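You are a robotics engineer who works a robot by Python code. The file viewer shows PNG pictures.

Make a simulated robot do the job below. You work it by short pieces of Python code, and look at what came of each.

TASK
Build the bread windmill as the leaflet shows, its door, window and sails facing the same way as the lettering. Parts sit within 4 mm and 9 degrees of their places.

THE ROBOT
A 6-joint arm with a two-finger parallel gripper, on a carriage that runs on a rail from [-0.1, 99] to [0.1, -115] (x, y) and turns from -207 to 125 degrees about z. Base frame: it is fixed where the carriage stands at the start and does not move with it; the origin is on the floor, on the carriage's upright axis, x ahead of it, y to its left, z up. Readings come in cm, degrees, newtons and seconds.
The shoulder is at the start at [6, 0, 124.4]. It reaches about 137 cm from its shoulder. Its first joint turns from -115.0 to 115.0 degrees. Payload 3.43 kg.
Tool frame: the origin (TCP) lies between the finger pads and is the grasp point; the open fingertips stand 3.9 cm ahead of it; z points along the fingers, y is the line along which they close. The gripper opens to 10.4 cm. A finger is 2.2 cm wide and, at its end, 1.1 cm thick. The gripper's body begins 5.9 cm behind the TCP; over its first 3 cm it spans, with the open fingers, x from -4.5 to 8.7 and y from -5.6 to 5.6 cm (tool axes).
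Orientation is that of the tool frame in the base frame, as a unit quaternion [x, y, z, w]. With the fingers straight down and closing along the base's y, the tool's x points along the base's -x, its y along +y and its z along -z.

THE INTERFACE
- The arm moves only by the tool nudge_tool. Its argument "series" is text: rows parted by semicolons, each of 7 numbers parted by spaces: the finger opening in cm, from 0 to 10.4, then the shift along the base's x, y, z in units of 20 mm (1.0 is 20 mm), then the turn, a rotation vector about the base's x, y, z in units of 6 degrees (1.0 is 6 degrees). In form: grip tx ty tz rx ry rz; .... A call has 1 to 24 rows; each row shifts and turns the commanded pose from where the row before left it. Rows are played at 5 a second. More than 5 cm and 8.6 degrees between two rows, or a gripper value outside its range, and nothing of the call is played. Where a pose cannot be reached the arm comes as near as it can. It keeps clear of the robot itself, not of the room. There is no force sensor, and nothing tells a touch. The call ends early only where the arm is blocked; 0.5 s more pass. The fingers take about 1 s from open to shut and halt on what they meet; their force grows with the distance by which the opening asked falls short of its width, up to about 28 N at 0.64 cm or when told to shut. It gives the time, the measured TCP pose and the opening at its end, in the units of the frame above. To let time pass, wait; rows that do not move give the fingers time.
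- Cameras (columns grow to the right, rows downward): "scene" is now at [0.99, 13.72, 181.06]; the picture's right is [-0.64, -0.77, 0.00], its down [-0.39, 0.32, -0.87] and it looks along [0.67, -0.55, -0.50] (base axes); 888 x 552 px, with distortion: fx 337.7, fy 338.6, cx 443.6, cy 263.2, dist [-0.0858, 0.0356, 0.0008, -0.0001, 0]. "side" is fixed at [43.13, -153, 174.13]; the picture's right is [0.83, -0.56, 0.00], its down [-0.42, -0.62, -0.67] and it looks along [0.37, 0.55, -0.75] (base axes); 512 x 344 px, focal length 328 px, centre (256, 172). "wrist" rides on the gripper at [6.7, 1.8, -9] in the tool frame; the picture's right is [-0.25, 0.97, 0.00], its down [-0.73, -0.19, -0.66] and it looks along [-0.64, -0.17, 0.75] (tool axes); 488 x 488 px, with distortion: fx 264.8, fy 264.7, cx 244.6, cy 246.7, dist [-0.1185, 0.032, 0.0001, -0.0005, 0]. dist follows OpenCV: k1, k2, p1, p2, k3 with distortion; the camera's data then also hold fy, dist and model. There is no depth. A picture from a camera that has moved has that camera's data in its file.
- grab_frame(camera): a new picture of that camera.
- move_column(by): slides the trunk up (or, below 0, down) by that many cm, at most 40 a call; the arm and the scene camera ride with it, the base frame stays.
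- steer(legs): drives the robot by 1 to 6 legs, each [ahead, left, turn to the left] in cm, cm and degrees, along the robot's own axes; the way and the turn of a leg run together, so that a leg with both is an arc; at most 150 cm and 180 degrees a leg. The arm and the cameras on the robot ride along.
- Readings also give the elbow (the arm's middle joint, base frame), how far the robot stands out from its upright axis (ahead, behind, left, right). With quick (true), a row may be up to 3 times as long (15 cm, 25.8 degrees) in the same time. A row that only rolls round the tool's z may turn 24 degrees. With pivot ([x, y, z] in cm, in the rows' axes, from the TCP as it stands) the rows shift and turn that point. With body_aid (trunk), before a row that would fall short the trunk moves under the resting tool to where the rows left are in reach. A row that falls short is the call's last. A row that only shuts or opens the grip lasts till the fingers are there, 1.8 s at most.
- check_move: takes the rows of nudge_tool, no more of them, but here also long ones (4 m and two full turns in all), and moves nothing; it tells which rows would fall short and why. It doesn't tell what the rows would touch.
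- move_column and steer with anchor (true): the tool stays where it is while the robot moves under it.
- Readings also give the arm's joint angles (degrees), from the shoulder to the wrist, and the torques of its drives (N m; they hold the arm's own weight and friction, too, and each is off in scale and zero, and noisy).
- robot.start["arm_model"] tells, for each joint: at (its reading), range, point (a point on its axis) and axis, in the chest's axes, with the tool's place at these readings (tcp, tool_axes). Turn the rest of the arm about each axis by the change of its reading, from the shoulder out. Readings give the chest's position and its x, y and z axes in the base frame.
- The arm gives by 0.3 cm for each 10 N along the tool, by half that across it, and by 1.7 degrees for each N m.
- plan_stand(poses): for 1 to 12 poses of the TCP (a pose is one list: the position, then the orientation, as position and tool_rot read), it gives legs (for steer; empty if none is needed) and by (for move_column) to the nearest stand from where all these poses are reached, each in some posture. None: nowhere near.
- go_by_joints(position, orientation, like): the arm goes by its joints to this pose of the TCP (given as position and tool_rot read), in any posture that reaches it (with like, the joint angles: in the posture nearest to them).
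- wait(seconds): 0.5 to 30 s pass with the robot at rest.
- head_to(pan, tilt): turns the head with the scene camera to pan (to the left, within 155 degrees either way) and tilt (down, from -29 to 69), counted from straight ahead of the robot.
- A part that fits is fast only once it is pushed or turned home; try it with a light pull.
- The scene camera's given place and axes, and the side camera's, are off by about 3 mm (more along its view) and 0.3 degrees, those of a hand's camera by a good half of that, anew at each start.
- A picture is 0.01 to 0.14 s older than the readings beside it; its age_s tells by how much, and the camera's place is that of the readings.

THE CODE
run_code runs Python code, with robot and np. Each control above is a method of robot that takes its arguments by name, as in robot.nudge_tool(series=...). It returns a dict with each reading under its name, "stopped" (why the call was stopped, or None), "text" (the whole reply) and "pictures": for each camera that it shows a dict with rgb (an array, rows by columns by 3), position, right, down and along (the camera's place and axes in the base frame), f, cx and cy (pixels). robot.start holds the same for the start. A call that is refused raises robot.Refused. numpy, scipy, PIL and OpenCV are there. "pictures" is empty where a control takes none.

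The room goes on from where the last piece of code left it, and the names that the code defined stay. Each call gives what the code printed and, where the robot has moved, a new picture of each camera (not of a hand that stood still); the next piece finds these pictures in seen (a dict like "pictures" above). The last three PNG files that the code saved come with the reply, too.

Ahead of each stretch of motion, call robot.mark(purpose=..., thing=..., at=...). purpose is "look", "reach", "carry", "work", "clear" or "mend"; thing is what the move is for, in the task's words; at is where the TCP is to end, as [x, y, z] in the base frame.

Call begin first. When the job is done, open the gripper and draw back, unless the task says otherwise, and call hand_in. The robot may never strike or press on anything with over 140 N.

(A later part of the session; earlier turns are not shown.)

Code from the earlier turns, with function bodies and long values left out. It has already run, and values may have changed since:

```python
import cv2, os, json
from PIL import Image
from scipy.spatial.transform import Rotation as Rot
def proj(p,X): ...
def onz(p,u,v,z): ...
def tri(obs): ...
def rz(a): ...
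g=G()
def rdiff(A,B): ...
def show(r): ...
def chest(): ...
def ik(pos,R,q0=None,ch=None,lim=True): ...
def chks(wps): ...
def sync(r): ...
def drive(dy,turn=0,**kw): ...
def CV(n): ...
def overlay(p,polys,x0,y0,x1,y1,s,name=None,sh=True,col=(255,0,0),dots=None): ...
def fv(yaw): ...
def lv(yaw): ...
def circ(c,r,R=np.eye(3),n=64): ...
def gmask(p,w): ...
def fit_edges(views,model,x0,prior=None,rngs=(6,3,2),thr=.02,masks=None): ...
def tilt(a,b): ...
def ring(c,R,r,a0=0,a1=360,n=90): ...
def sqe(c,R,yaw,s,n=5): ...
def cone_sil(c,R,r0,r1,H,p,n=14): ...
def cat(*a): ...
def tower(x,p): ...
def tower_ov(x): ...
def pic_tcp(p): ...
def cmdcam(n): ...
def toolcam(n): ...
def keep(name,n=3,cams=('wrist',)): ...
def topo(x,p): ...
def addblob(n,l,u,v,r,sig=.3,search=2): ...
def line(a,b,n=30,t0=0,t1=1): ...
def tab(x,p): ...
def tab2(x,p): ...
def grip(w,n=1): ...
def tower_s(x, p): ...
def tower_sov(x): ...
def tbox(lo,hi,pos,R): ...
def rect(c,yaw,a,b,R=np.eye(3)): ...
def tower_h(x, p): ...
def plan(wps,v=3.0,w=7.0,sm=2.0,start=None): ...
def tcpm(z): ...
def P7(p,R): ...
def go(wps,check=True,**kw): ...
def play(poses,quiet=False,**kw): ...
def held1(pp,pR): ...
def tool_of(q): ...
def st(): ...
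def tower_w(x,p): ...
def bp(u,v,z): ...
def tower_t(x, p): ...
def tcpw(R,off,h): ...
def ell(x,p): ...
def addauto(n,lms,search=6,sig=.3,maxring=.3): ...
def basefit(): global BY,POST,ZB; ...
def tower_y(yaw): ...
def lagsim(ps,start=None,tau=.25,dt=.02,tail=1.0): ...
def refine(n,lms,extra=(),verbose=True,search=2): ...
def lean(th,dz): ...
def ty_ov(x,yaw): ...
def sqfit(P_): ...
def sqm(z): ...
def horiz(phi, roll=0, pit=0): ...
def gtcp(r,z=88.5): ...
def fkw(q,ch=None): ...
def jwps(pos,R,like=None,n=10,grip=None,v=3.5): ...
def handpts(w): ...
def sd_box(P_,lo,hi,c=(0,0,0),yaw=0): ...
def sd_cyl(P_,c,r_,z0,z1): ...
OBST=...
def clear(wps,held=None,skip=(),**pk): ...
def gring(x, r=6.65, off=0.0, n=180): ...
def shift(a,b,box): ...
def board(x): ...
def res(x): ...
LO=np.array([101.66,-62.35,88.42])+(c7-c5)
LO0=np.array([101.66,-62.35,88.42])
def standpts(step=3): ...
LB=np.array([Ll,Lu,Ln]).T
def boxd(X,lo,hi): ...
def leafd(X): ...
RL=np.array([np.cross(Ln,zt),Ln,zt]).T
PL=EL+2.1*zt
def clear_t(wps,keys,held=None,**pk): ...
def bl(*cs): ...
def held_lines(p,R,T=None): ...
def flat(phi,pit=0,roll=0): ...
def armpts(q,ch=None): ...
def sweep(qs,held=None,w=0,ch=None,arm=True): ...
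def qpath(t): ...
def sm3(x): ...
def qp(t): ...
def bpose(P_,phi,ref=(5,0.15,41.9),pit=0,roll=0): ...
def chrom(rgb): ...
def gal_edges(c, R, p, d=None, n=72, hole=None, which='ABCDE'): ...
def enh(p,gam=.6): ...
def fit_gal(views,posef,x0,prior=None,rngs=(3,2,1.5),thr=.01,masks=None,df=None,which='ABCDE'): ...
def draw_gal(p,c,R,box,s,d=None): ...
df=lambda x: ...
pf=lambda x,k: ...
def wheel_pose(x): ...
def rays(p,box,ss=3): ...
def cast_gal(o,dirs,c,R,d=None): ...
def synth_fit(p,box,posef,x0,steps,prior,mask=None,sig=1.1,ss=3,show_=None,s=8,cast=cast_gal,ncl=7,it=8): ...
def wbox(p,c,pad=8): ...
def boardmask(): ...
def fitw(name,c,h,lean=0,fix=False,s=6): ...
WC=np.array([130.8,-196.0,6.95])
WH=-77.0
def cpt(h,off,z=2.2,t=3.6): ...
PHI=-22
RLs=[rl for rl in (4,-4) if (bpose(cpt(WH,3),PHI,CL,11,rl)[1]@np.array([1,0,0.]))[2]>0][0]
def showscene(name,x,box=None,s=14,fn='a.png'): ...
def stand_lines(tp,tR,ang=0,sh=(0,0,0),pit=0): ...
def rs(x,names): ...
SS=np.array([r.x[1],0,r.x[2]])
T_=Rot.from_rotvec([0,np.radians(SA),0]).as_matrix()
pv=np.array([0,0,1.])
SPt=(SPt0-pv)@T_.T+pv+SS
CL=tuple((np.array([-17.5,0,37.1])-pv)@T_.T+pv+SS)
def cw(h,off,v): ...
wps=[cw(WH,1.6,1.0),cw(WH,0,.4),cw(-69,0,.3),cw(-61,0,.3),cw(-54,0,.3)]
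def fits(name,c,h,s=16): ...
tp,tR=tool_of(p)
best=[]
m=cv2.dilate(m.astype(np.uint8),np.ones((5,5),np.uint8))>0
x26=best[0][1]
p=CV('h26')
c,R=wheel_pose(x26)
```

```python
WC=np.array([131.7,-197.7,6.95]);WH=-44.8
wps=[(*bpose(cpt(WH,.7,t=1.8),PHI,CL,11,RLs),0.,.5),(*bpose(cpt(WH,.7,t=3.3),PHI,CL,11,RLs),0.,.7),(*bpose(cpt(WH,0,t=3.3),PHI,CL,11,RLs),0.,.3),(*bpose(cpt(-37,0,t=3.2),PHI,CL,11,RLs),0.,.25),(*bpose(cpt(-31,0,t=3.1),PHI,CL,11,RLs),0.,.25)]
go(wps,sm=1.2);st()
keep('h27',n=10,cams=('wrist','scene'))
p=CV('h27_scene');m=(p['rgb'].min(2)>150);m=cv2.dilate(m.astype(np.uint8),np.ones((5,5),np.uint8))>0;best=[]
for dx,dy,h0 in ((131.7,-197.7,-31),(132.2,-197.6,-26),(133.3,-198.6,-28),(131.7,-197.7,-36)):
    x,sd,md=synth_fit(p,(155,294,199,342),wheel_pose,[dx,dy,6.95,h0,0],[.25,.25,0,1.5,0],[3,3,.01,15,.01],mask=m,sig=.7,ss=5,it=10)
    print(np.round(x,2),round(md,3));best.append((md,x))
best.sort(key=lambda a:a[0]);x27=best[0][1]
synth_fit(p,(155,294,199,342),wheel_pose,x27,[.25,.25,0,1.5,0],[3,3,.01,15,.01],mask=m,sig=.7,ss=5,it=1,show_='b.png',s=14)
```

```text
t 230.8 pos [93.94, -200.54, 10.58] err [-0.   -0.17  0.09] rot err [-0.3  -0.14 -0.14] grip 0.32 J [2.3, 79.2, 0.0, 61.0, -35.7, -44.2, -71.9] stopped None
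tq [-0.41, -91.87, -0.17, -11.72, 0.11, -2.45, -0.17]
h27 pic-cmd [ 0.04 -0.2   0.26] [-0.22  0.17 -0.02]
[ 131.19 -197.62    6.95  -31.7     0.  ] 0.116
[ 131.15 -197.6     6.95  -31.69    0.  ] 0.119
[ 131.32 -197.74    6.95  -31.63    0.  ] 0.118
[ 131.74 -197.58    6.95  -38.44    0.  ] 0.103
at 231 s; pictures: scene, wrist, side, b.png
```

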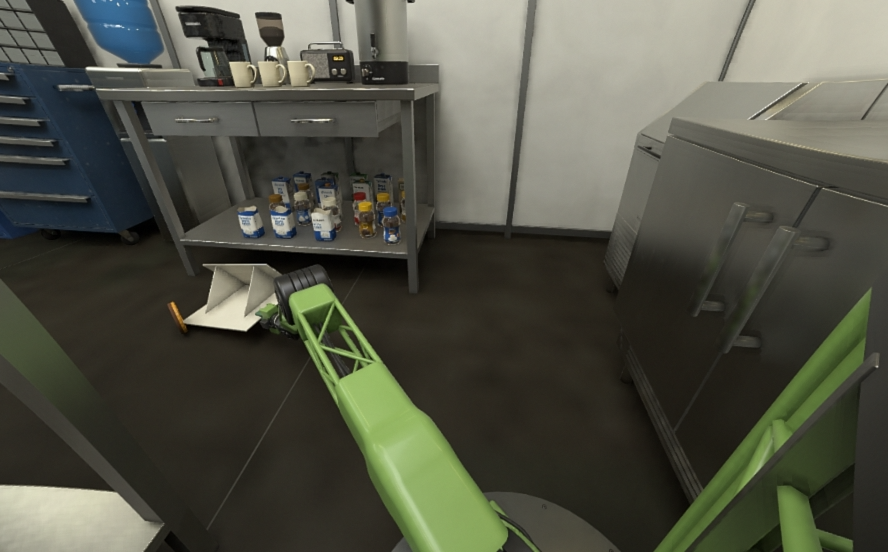

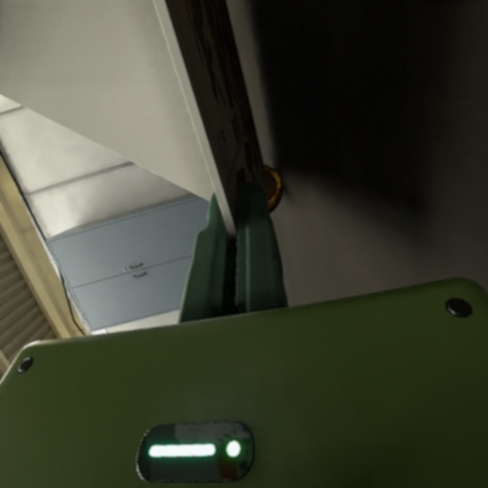

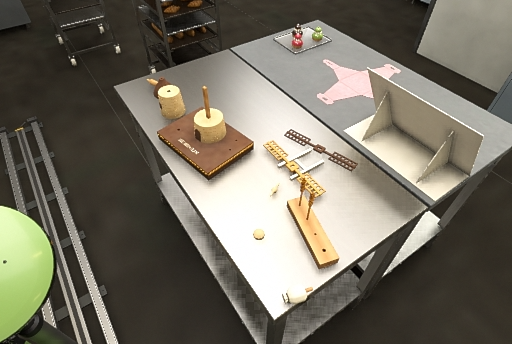

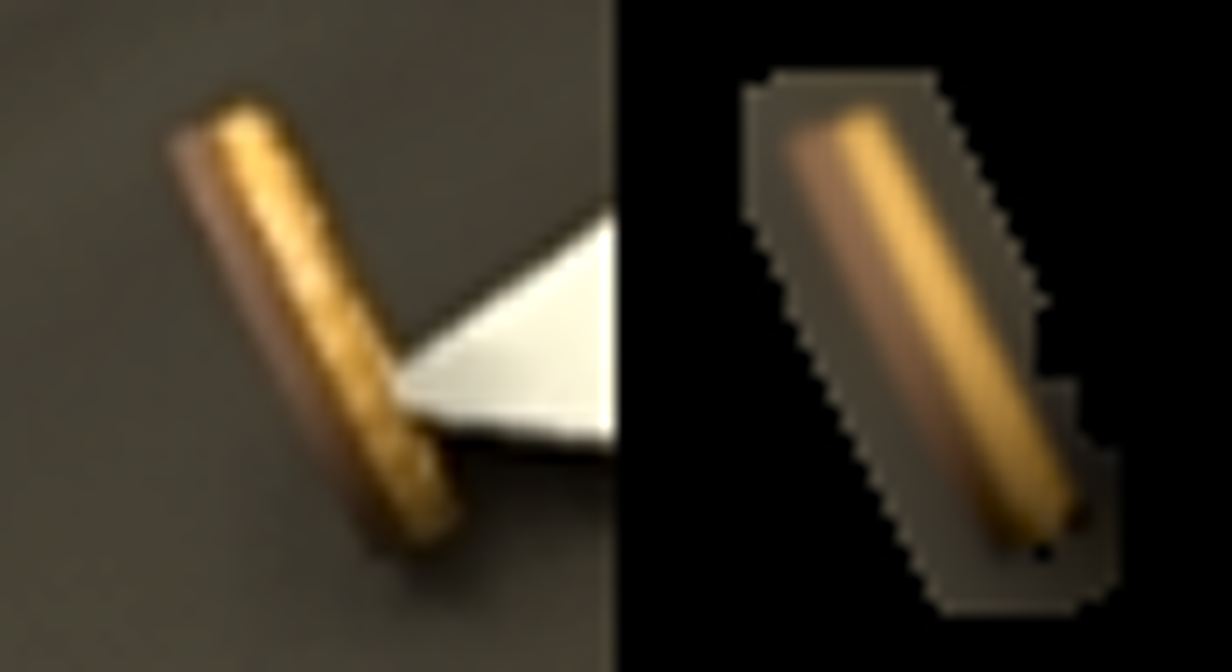

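```python
WC=np.array([131.7,-197.6,6.95]);WH=-38.4;tW=-fv(WH);PH=-25
REF2=(-4.0,0.15,20.0)
h1_=bpose(WC*[1,1,0]+[0,0,15.6],PH,REF2);print(h1_[0],ik(*h1_))
wps=[(*bpose(cpt(WH,3.0,z=2.6,t=3),PHI,CL,11,RLs),0.,.9),(*bpose(cpt(WH,5.5,z=7,t=3),PHI,CL,9,RLs),0.,1.8),(*bpose(cpt(WH,5.5,z=18.5,t=5),PHI,CL,0,0),0.,2.2),(h1_[0]+[0,0,2.0]+4*tW,h1_[1],0.,2.8),(*h1_,0.,1.5)]
SPf=np.array([[w,s,0] for w in np.linspace(0,42,43) for s in np.linspace(0,30,31)],float);SPf=((LO+SPf@LB.T-PL)@RL-pv)@T_.T+pv+SS
o=clear_t(wps,['wheel','floor','coffee'],held=np.vstack([SPt,SPf]),w=3)
print(chks(wps+[(h1_[0]+42*tW-[0,0,2.7],None)]))
```

```text
[ 111.88 -192.77   15.75] (array([ -7.89,  85.97,   0.  ,  39.6 , -19.13, -37.13, -74.55]), 1.1725081905700753e-06)
t [0.  0.3 0.6 0.9 1.2 1.5 1.8 2.1 2.4 2.7 3.  3.3 3.6 3.9 4.2 4.5 4.8 5.1 5.4]
wheel [-0.9 -1.  -0.2  1.   2.4  3.7  4.2  4.1  4.   3.9  4.   3.9  3.8  3.5  2.8  2.1  1.7  1.6  1.6]
floor [ 2.1  2.1  2.2  2.4  3.6  6.3 10.2 11.6 11.8 11.8 11.7 11.6 11.4 11.1 10.4  9.7  9.4  9.3  9.3]
coffee [14.  13.8 13.3 12.4 10.8  8.7  6.1  3.7  4.5  6.4  8.7 11.1 13.5 15.2 15.3 14.7 14.3 14.2 14.2]
every row is in reach
at 231 s; pictures: scene, wrist, side
```

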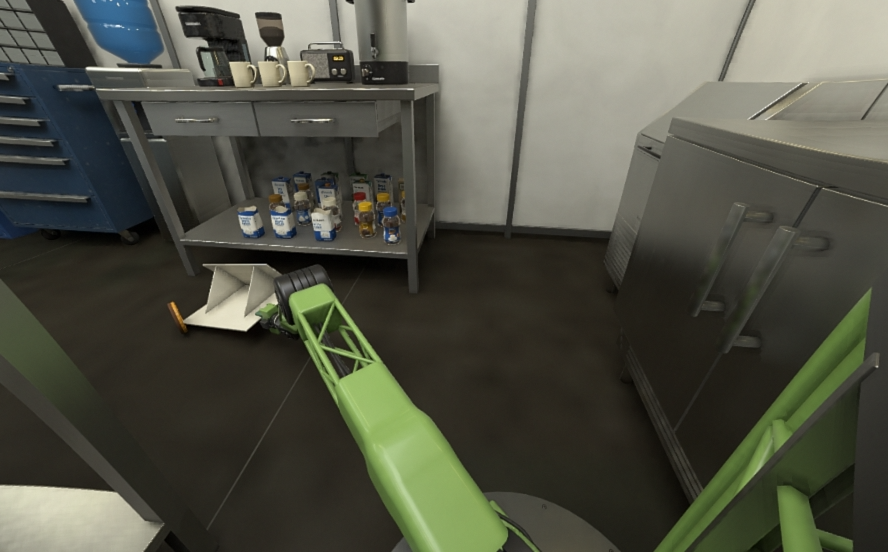

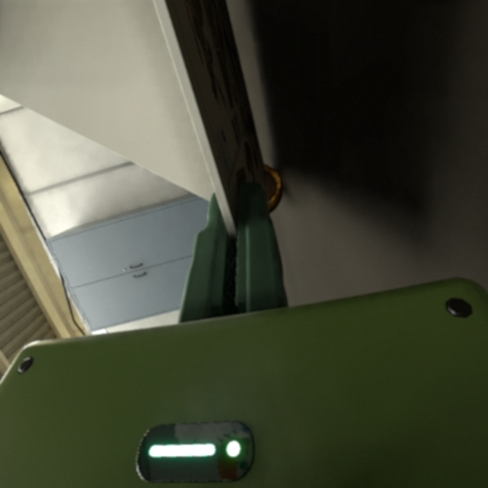

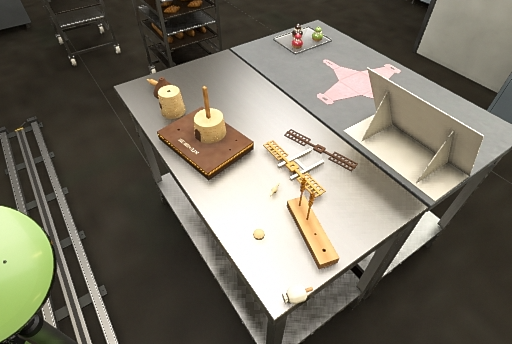

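```python
robot.mark(purpose='mend',thing='gallery (roll it back within reach under the leaflet board)',at=[float(a) for a in h1_[0]+42*tW])
go(wps,w=3);st()
keep('h28',n=8,cams=('wrist','scene'))
xw=fitw('h28',WC,WH,s=4)
xw=fitw('h28',xw[:3],xw[3],s=4,fix=True)
```

```text
t 235.9 pos [111.92, -192.89, 16.04] err [ 0.04 -0.12  0.29] rot err [-0.29  0.01 -0.  ] grip 0.32 J [-7.8, 86.1, 0.0, 39.0, -19.3, -36.8, -74.6] stopped None
tq [1.57, -94.71, -0.14, -13.09, -0.09, -2.31, -0.13]
h28 pic-cmd [ 0.17 -0.15  0.17] [-0.27  0.15 -0.11]
wheel [ 132.85 -197.66    6.71  -38.66   -0.46] [0.03 0.   0.01 0.06 0.06] 0.189
wheel [ 132.83 -197.67    6.72  -38.7     0.  ] [0.03 0.   0.01 0.06 0.01] 0.188
at 236 s; pictures: scene, wrist, side, a.png
```

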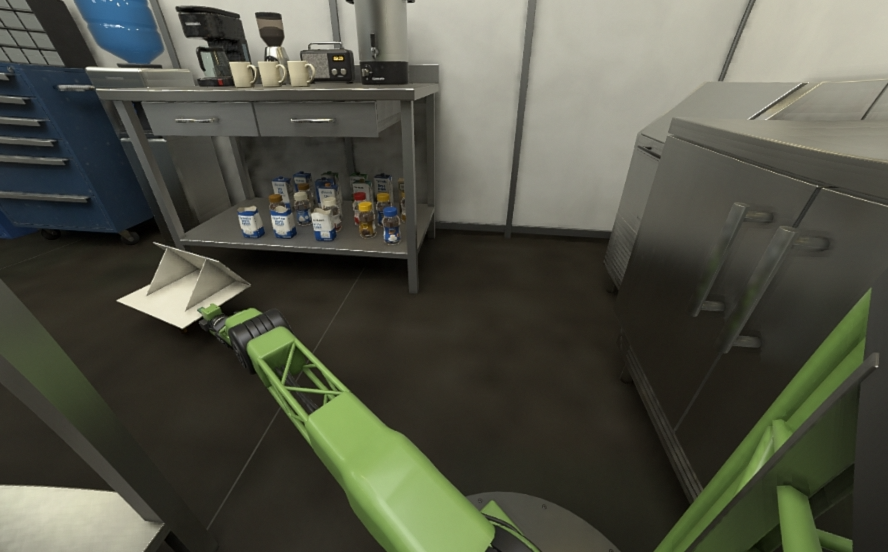

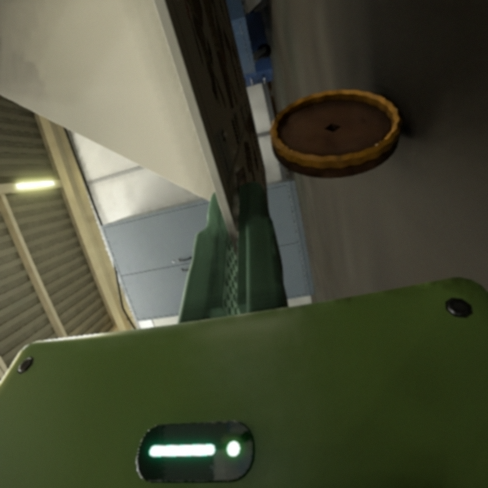

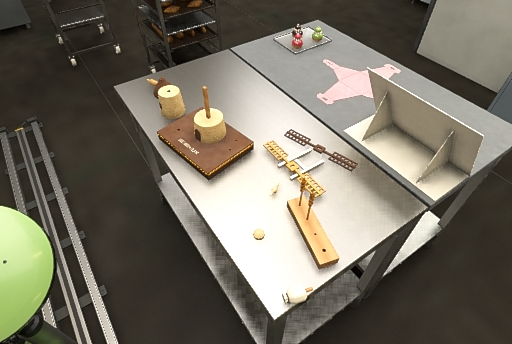

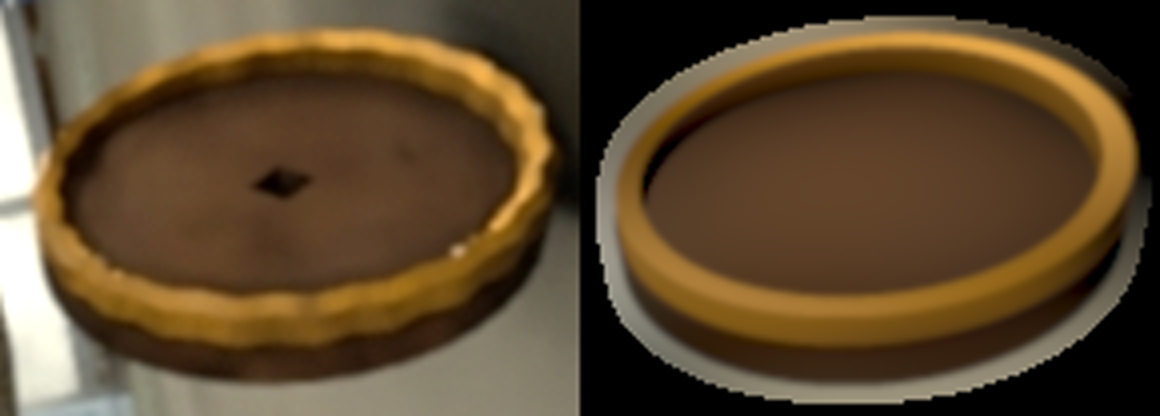

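```python
WC=np.array([132.2,-197.6,6.95]);WH=-38.6;tW=-fv(WH)
p0=g.pos.copy();p0[2]=13.3
go([(p0,None,0.,.7)]);st()
e_=rdiff(g.R,g.mR)@g.R[:,0];print('pitch defl',e_,(WC-g.mpos)@g.mR)
keep('h29',n=6,cams=('wrist',))
xw=fitw('h29',WC,WH,s=4)
```

```text
t 237.3 pos [111.93, -192.78, 13.37] err [ 0.05 -0.01  0.07] rot err [-0.24 -0.83 -0.11] grip 0.32 J [-7.9, 88.4, 0.0, 36.7, -18.7, -37.5, -74.7] stopped None
tq [1.98, -93.27, -0.77, -12.22, -0.18, -1.6, -0.33]
pitch defl 0.8510845558112289 [-4.22  6.73 20.3 ]
h29 pic-cmd [ 0.2  -0.03  0.26] [-0.22 -0.78 -0.12]
wheel [ 132.8  -197.68    6.81  -38.93   -0.35] [0.02 0.   0.01 0.05 0.06] 0.045
at 237 s; pictures: scene, wrist, side, a.png
```

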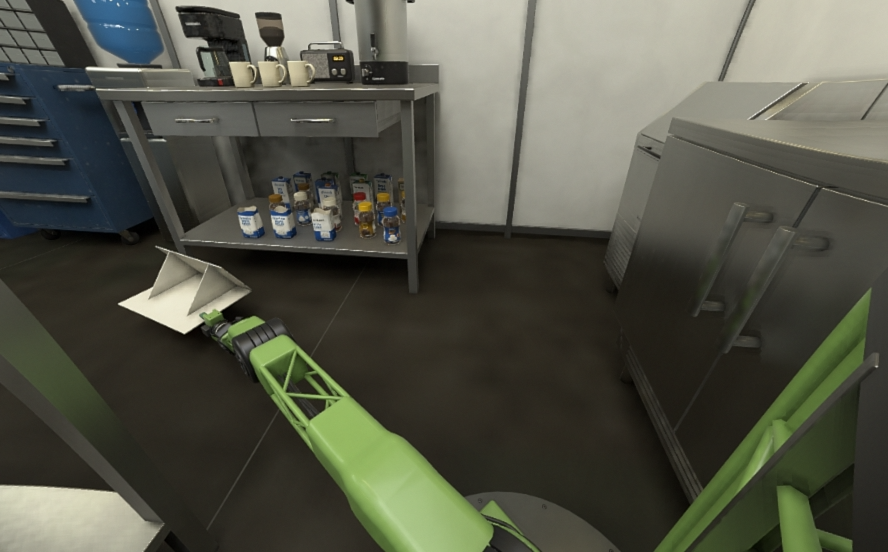

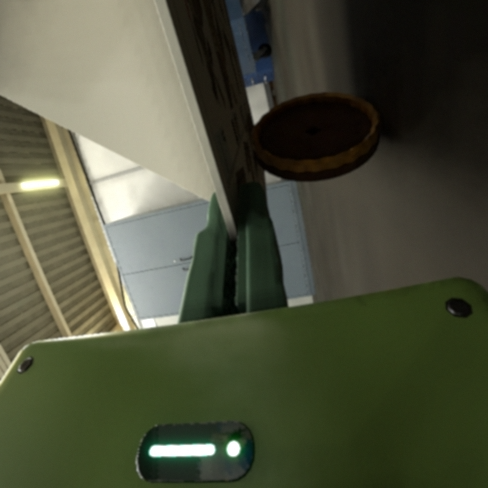

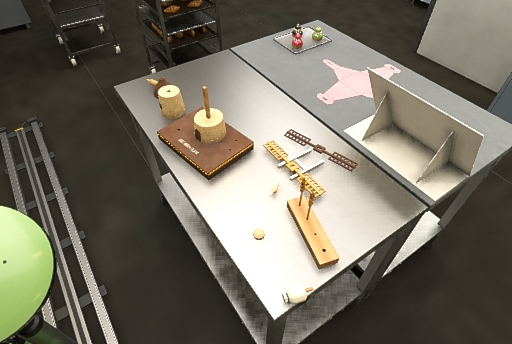

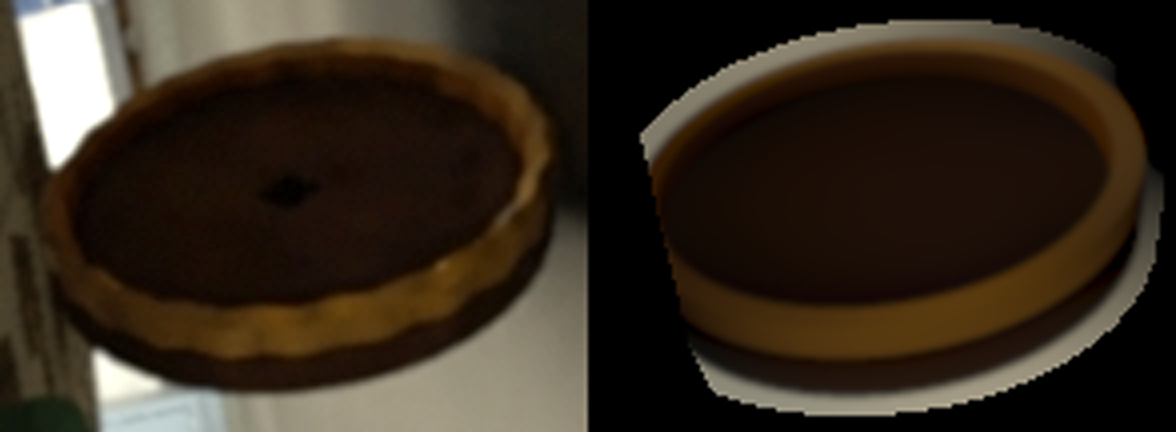

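```python
WH=-38.8;tW=-fv(WH)
go([(g.pos+tW*37+[0,0,-.4],None,0.,1.65)],sm=1.5);st()
e_=rdiff(g.R,g.mR)@g.R[:,0];print('pitch defl',e_)
keep('h30',n=8,cams=('wrist','scene'))
xw=fitw('h30',np.array([132.6,-197.7,6.95])+18.4*tW,WH)
```

```text
t 243.1 pos [82.94, -169.71, 12.98] err [-0.11 -0.12  0.08] rot err [-0.15 -0.96 -0.47] grip 0.32 J [-9.1, 69.5, 0.0, 108.6, -9.8, -89.3, -89.5] stopped None
tq [1.05, -75.0, -0.13, -2.24, -0.48, -0.5, -0.06]
pitch defl 0.938415362338402
h30 pic-cmd [ 0.   -0.25  0.14] [-0.22 -0.89 -0.44]
wheel [ 117.94 -186.34    6.9   -38.9     0.02] [0.06 0.02 0.02 0.08 0.1 ] 0.113
at 243 s; pictures: scene, wrist, side, a.png
```

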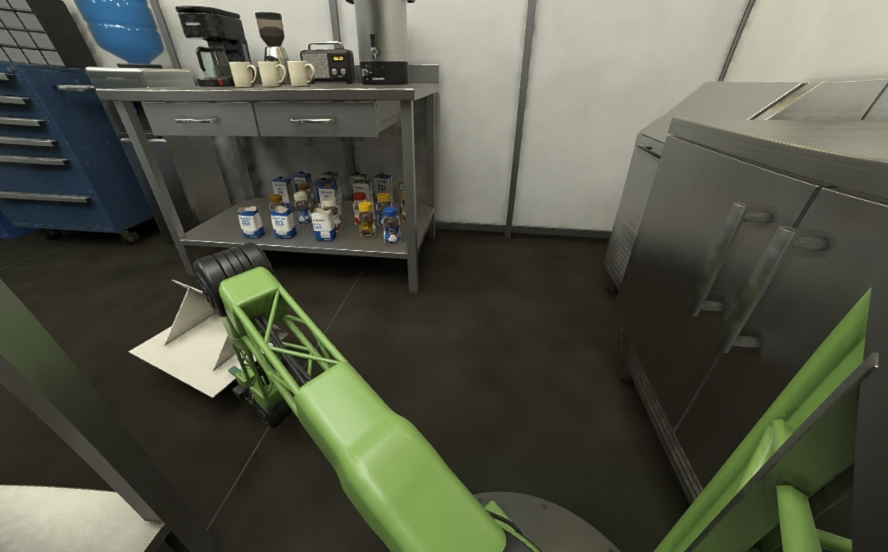

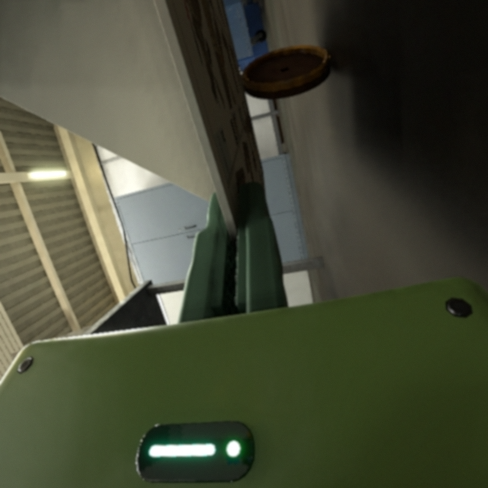

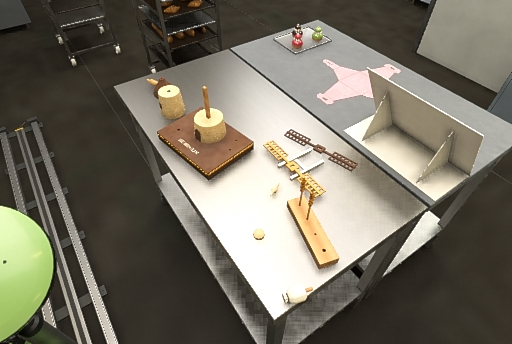

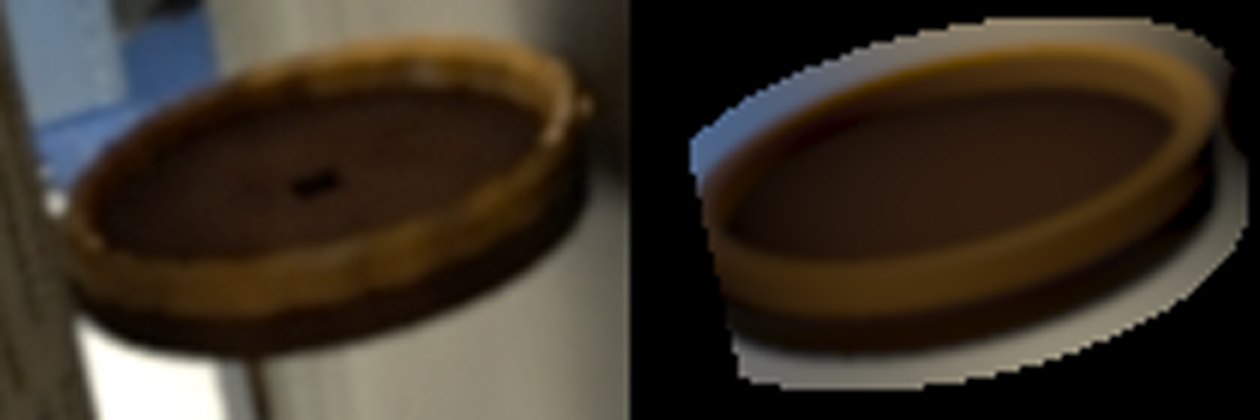

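```python
WC=np.array([117.9,-186.3,6.95]);WH=-38.9
c,C=chest();h0=g.last['robot x, y, heading'][2]
qT=np.array([-8,37.4,0,88.6,0,-36,-90.]);pT,RT=fkw(qT)
wps=[(g.pos+[0,0,1.5],None,0.,.4),(g.pos+[0,0,5],None,0.,1.3),(pT,RT,0.,4.5)]
ps=plan(wps,sm=2);qs=[];q=None
for p_,R_,_ in ps:
    q,e=ik(p_,R_,q);qs.append(q)
sweep(qs,SPt)
chs=[(np.array([.15,-114.7,z]),rz(h0)) for z in np.linspace(38.5,114.3,25)]+[(np.array([.15,-114.7+37.4*t,114.3]),rz(h0+(-2.7-h0)*t)) for t in np.linspace(0,1,25)]
OBST.pop('sidecam');sweep([qT]*50,SPt,ch=chs)
robot.mark(purpose='mend',thing='leaflet stand (put it back in its place)',at=[float(a) for a in PL])
go(wps,sm=2);st()
keep('h31',n=6,cams=('scene',))
p=CV('h31_scene');uv=proj(p,WC)[0].round().astype(int);c_,R_=wheel_pose([*WC,WH,0])
overlay(enh(p,.7),[circ(c_+R_[:,2]*2.07,6.45,R_)],uv[0]-30,uv[1]-30,uv[0]+30,uv[1]+30,12,'a.png',sh=False)
```

```text
{'table': (14.1, 12), 'coffee': (12.9, 19), 'floor': (6.5, 0), 'wheel': (-0.7, 1)}
{'table': (14.5, 0), 'coffee': (12.9, 23)}
t 248.1 pos [90.64, -182.4, 67.28] err [-0.09 -0.2   0.04] rot err [ 0.15 -0.29  0.3 ] grip 0.32 J [-7.8, 37.5, 0.0, 88.3, -0.6, -35.9, -89.2] stopped None
tq [1.62, -68.58, -0.3, -13.3, -0.49, -2.67, -0.18]
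at 248 s; pictures: scene, wrist, side, a.png
```

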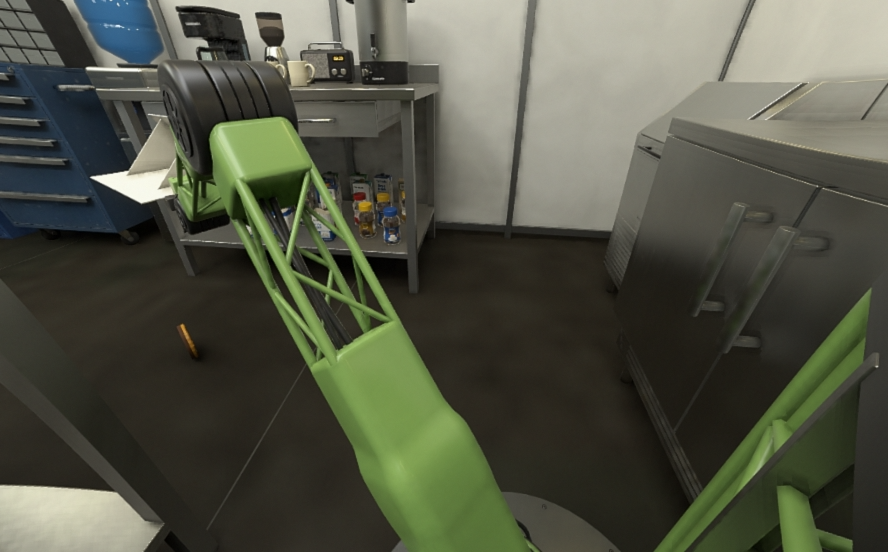

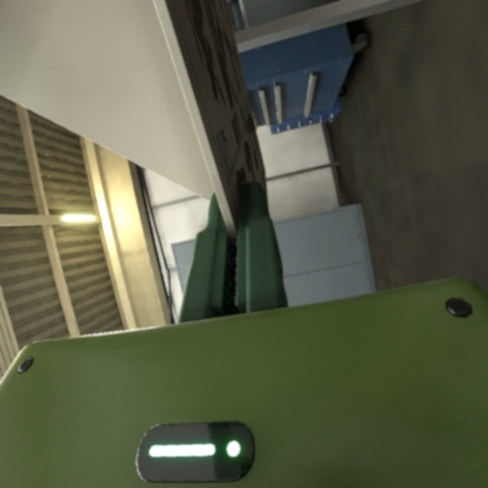

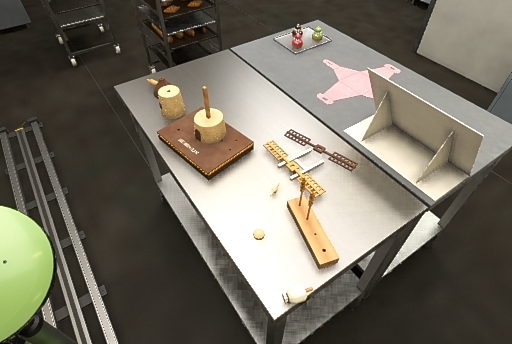

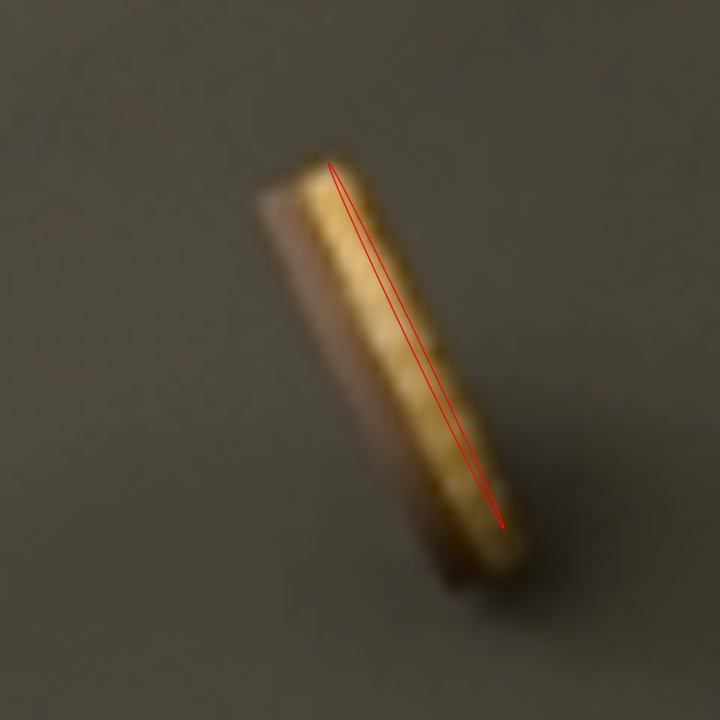

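```python
r=robot.move_column(by=40);sync(r)
r=robot.move_column(by=36);sync(r);show(r)
drive(41,-2.7-g.last['robot x, y, heading'][2]);print(g.last['chest position'])
qa=np.array(g.last['joint angles'],float)
# reverse of the roll: pitch through zero in the arm's plane, then roll and swing to the placing posture
Tt=Rot.from_rotvec([0,np.radians(4.0),0]).as_matrix()
RP=RL@Tt.T;PP=PL+RL@pv-RP@pv+(LO0-LO)
qP,e=ik(PP+[0,0,7],RP,[0,66,0,39,75,102,-80]);print(qP,e)
qm2=np.array([qa[0],42,0,52,0,18,-88.]);qm3=np.array([qa[0]*.6+qP[0]*.4,43,0,52,80,22,-82.])
def qback(t):
    q=qa.copy();a=sm3(t/.33);b=sm3((t-.24)/.36);d=sm3((t-.5)/.5)
    return qa+(qm2-qa)*a+(qm3-qm2)*b+(qP-qm3)*d
qs=[qback(t) for t in np.linspace(0,1,41)];sweep(qs,SPt)
for q in qs[::4]:
    p,R=fkw(q);X=p+SPt@R.T;print(np.round(q),np.round(p),np.round(X.min(0)),np.round(X.max(0)))
```

```text
t 258.2 pos [90.82, -182.48, 143.16] err [0. 0. 0.] rot err [0. 0. 0.] grip 0.32 J [-7.8, 37.5, 0.0, 88.3, -0.5, -35.5, -89.8] stopped None
drive [0.07, -77.19, -2.6] [112.85, -67.77, 143.25] None 0.32
[0.12, -77.71, 114.63]
[ -1.84  71.75   0.    44.43  77.53  99.23 -87.8 ] 4.184257798977596e-07
{'table': (6.9, 40), 'base': (12.7, 40), 'post': (11.1, 40), 't1': (14.5, 40), 'stand2': (4.3, 40), 'table2': (7.7, 40), 'pastry': (3.8, 33), 'cap': (9.3, 40)}
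[ -8.  38.   0.  88.  -0. -36. -90.] [113. -68. 143.] [108. -89. 143.] [157. -49. 160.]
[ -8.  38.   0.  80.  -0. -24. -89.] [116. -68. 146.] [112. -89. 142.] [160. -49. 163.]
[ -8.  40.   0.  64.  -0.  -0. -89.] [120. -68. 151.] [116. -88. 140.] [165. -49. 168.]
[ -8.  42.   0.  53.   6.  17. -88.] [121. -67. 156.] [117. -88. 138.] [166. -48. 170.]
[ -7.  42.   0.  52.  33.  20. -85.] [121. -66. 156.] [118. -84. 132.] [166. -43. 162.]
[ -6.  43.   0.  52.  65.  21. -83.] [122. -64. 158.] [119. -83. 135.] [165. -45. 167.]
[ -5.  46.   0.  51.  80.  30. -83.] [123. -62. 154.] [120. -78. 131.] [165. -41. 163.]
[ -4.  53.   0.  49.  79.  49. -84.] [123. -59. 141.] [117. -71. 115.] [158. -28. 150.]
[ -3.  62.   0.  47.  78.  72. -86.] [119. -57. 127.] [111. -64. 102.] [141. -19. 136.]
[ -2.  69.   0.  45.  78.  91. -87.] [114. -58. 117.] [103. -61.  96.] [124. -17. 125.]
[ -2.  72.   0.  44.  78.  99. -88.] [112. -59. 113.] [ 95. -62.  95.] [121. -18. 122.]
at 261 s; pictures: scene, wrist, side
```

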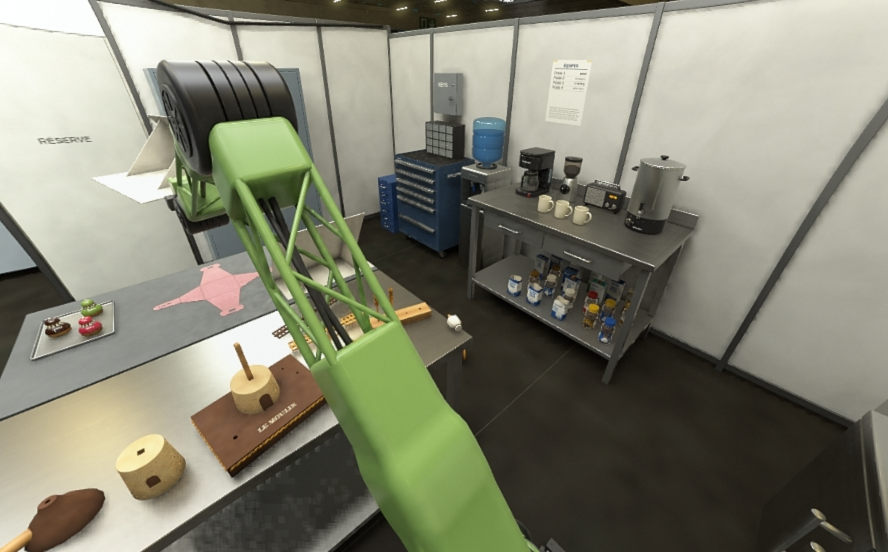

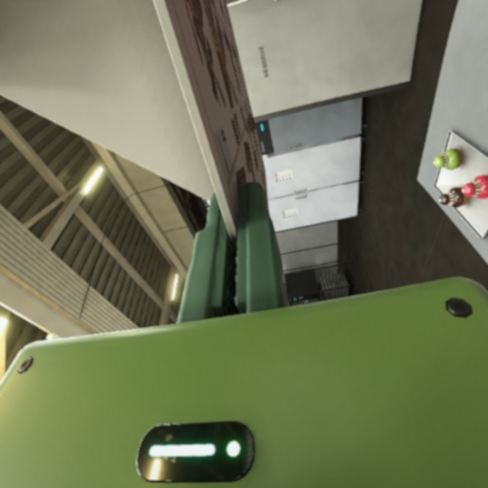

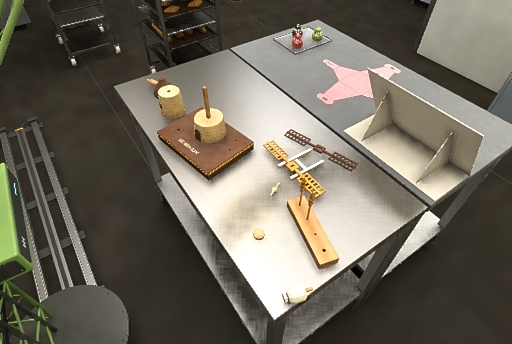

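```python
wps=[(*fkw(q),0.0,3.0) for q in qs[1:]];wps[-1]=(PP+[0,0,7],RP,0.,3.0)
print(len(plan(wps,w=7.0)))
go(wps,w=7.0);st()
keep('h32',n=4,cams=('wrist','scene','side'))
tp,tR=tool_of(CV('h32'))
a=overlay(CV('h32_scene'),stand_lines(tp,tR,4.0,SS),0,190,260,440,4,sh=False)
b=overlay(CV('h32_side'),stand_lines(tp,tR,4.0,SS),175,0,300,125,8,sh=False)
Image.fromarray(np.hstack([a,b])).save('a.png')
```

```text
35
t 269.5 pos [111.63, -58.79, 113.17] err [ 0.05 -0.1   0.07] rot err [-0.37 -0.35 -0.22] grip 0.32 J [-1.6, 71.4, 0.0, 44.8, 77.2, 99.0, -88.1] stopped None
tq [2.38, -90.94, -0.16, -11.29, 1.45, 1.29, 0.16]
h32 pic-cmd [-0.08 -0.15  0.06] [-0.26 -0.31  0.07]
at 269 s; pictures: scene, wrist, side
```

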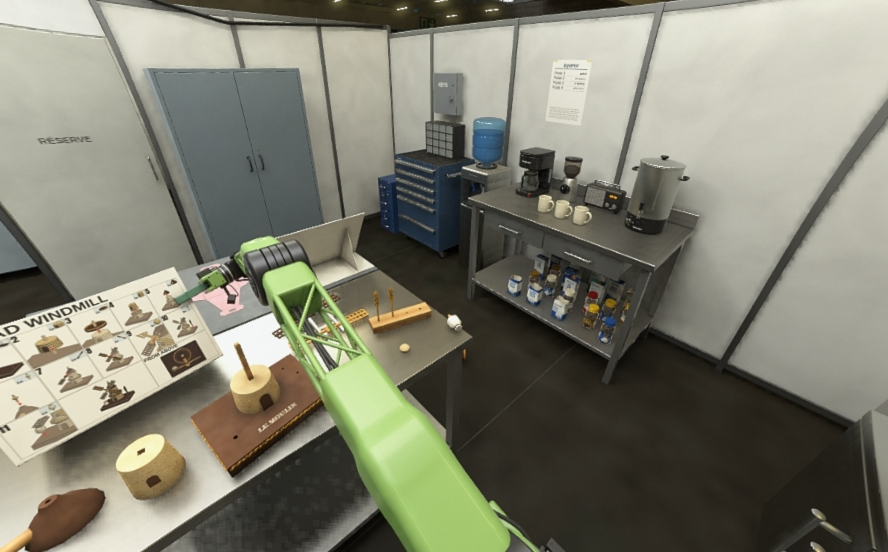

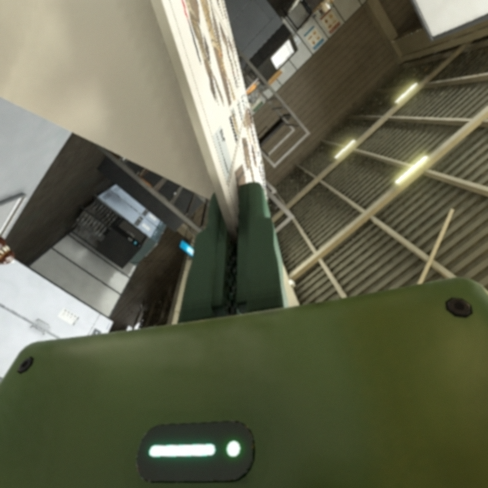

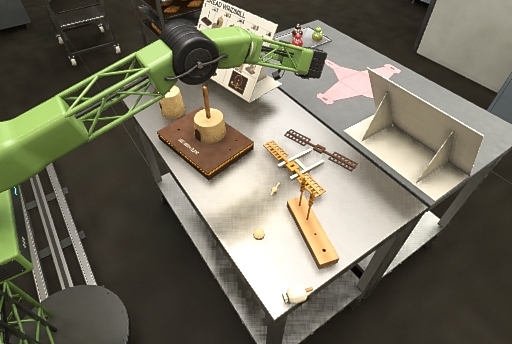

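```python
a=overlay(CV('h32_scene'),stand_lines(tp,tR,4.0,SS),0,250,260,500,4,sh=False)
b=overlay(CV('h32_side'),stand_lines(tp,tR,4.0,SS),175,0,300,125,8,sh=False)
Image.fromarray(cv2.resize(np.hstack([a,b]),None,fx=.8,fy=.8)).save('d.png')
```

```text
at 269 s; pictures: d.png
```

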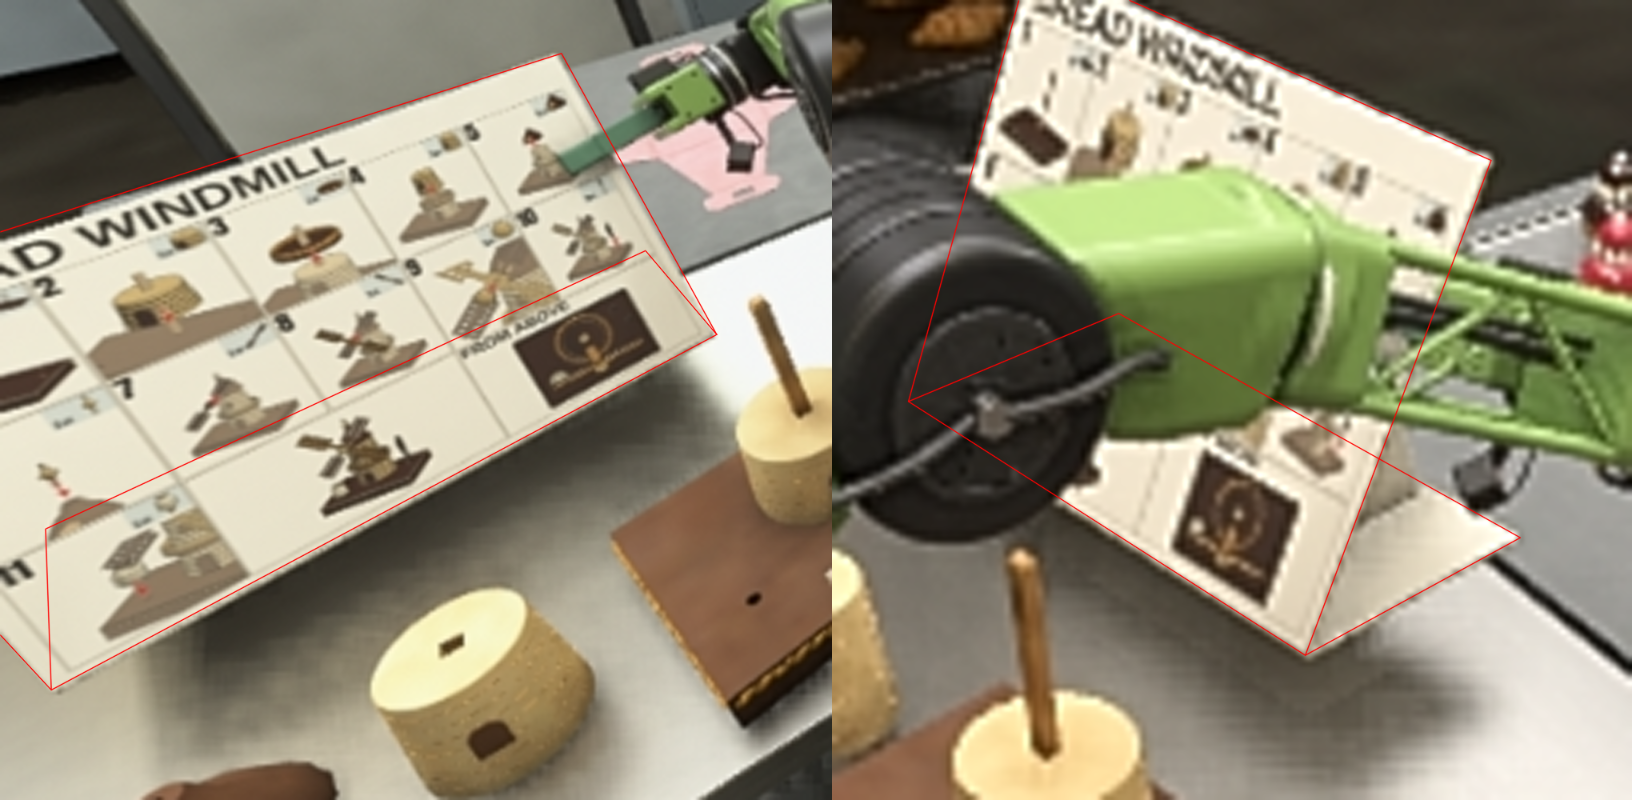

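```python
go([(PP+[0,0,1.6],RP,0.,2.0),(PP+[0,0,.2],RP,0.,.6)]);st()
robot.mark(purpose='clear',thing='leaflet stand',at=[float(a) for a in PP-8.5*RP[:,2]])
grip(3.0,1)
OBST['leaflet']=leafd
qE=np.array([0,45,0,78,0,17,0.]);pE,RE=fkw(qE);print(pE,RE[:,2])
pb=g.pos-8.3*RP[:,2]
qb,_=ik(pb,RP);print(qb)
def qq(t):
    q=qb.copy();a=sm3(t/.75);b=sm3((t-.15)/.85);q[:4]+=(qE-qb)[:4]*a;q[4:]+=(qE-qb)[4:]*b;return q
ts=np.linspace(0,1,17)[1:]
wps=[(pb,RP,3.0,2.2)]+[(fkw(qq(t))[0]+np.array([0,-3,1.5])*np.sin(np.pi*t),fkw(qq(t))[1],3.6,3.5) for t in ts]
o=clear_t(wps,['leaflet','post','stand2'],w=8)
```

```text
t 271.6 pos [111.63, -58.75, 106.28] err [ 0.05 -0.06 -0.02] rot err [0.47 0.06 0.18] grip 0.27 J [-1.6, 75.6, 0.0, 43.6, 77.4, 99.0, -90.8] stopped None
tq [1.35, -90.43, -0.8, -10.72, 0.4, 0.82, 0.08]
t 272.9 pos [111.57, -58.81, 106.33] err [-0.01 -0.12  0.03] rot err [-0.13  0.05 -0.08] grip 2.99 J [-1.6, 75.4, 0.0, 44.1, 76.9, 98.6, -91.0] stopped None
[112.95 -82.81 122.54] [ 0.64 -0.03 -0.77]
[  2.24  78.45   0.    34.95  76.19 103.48 -85.89]
t [0.  0.3 0.6 0.9 1.2 1.5 1.8 2.1 2.4 2.7 3.  3.3 3.6 3.9 4.2 4.5 4.8 5.1 5.4]
leaflet [ 1.2  1.2  1.2  1.1  1.8  3.   4.8  6.6  8.4 10.7 13.2 14.7 16.3 18.  19.7 20.6 20.8 20.8 20.8]
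post [23.6 23.7 24.4 25.5 26.2 25.4 23.8 22.4 21.6 21.1 20.9 20.8 21.  21.6 22.8 24.  24.4 24.4 24.4]
stand2 [ 4.3  3.7  1.8 -0.2 -0.3  1.3  4.8  9.3 13.1 15.  16.3 17.2 17.8 15.3 12.4 10.4  9.7  9.5  9.5]
at 273 s; pictures: scene, wrist, side
```

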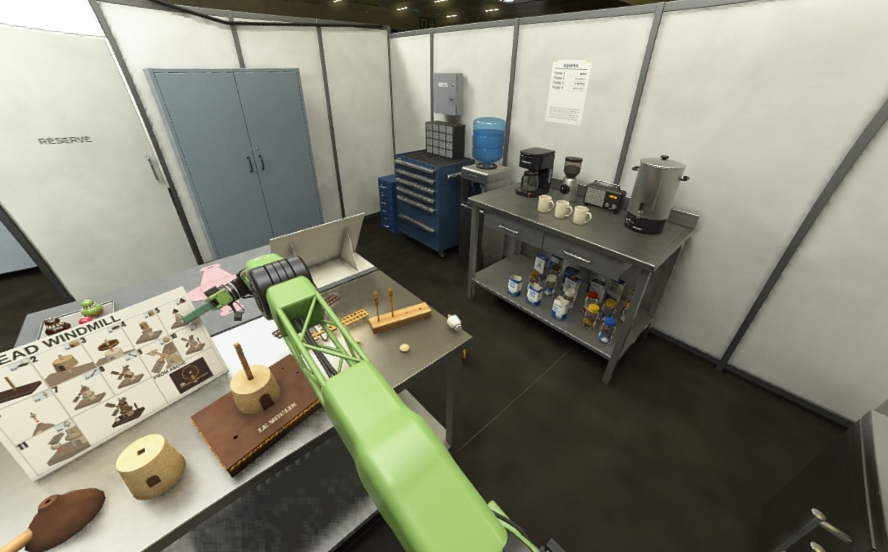

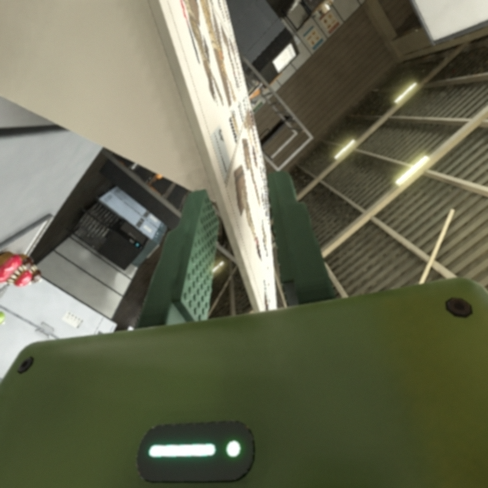

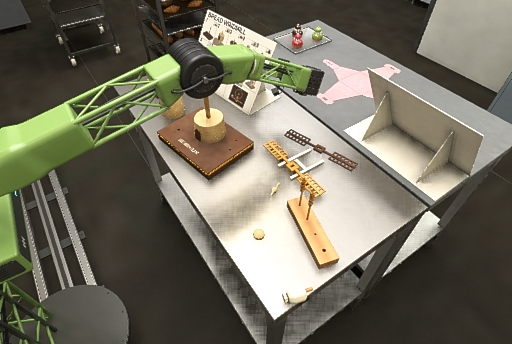

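```python
keep('h33',n=3,cams=('scene','side'))
A_=CV('h33_scene');B_=CV('h33_side')
s1=tri([(A_,269,247),(B_,368.5,68)]);s2=tri([(A_,364,212.5),(B_,483,134)]);print(s1,s2)
print(onz(B_,344,131,88.2),onz(B_,430,199,88.2))
```

```text
(array([133.57, -90.2 , 111.77]), [1.1, 1.1]) (array([ 131.52, -132.69,  114.59]), [0.14, 0.14])
[127.45 -91.59  88.2 ] [ 126.79 -131.69   88.2 ]
at 273 s; pictures: none, as the robot has not moved
```

```python
OBST['stand2']=lambda X:np.minimum(boxd(X,[130,-135,87],[150,-88,115]),boxd(X,[126,-135,87],[150,-89,92]))
assert clear(wps,w=8)>0.9
go(wps,w=8);st()
keep('h34',n=3,cams=('scene','side'))
ims=[overlay(CV('h34_side'),[bl([0,0,0],[0,30,0],[42,30,0],[42,0,0],[0,0,0])+(LO0-LO)],175,0,300,125,7,sh=False)]
Image.fromarray(ims[0]).save('a.png')
```

```text
23 rows; clearance {'stand2': (5.62, 1.1), 'leaflet': (1.06, 1.0)}
t 277.9 pos [112.88, -82.98, 122.51] err [-0.07 -0.17 -0.03] rot err [0.07 0.01 0.07] grip 3.57 J [0.3, 45.0, 0.0, 77.9, 0.2, 17.2, -0.2] stopped None
tq [0.45, -71.42, 0.27, -11.35, -0.35, -0.8, 0.16]
at 278 s; pictures: scene, wrist, side, a.png
```

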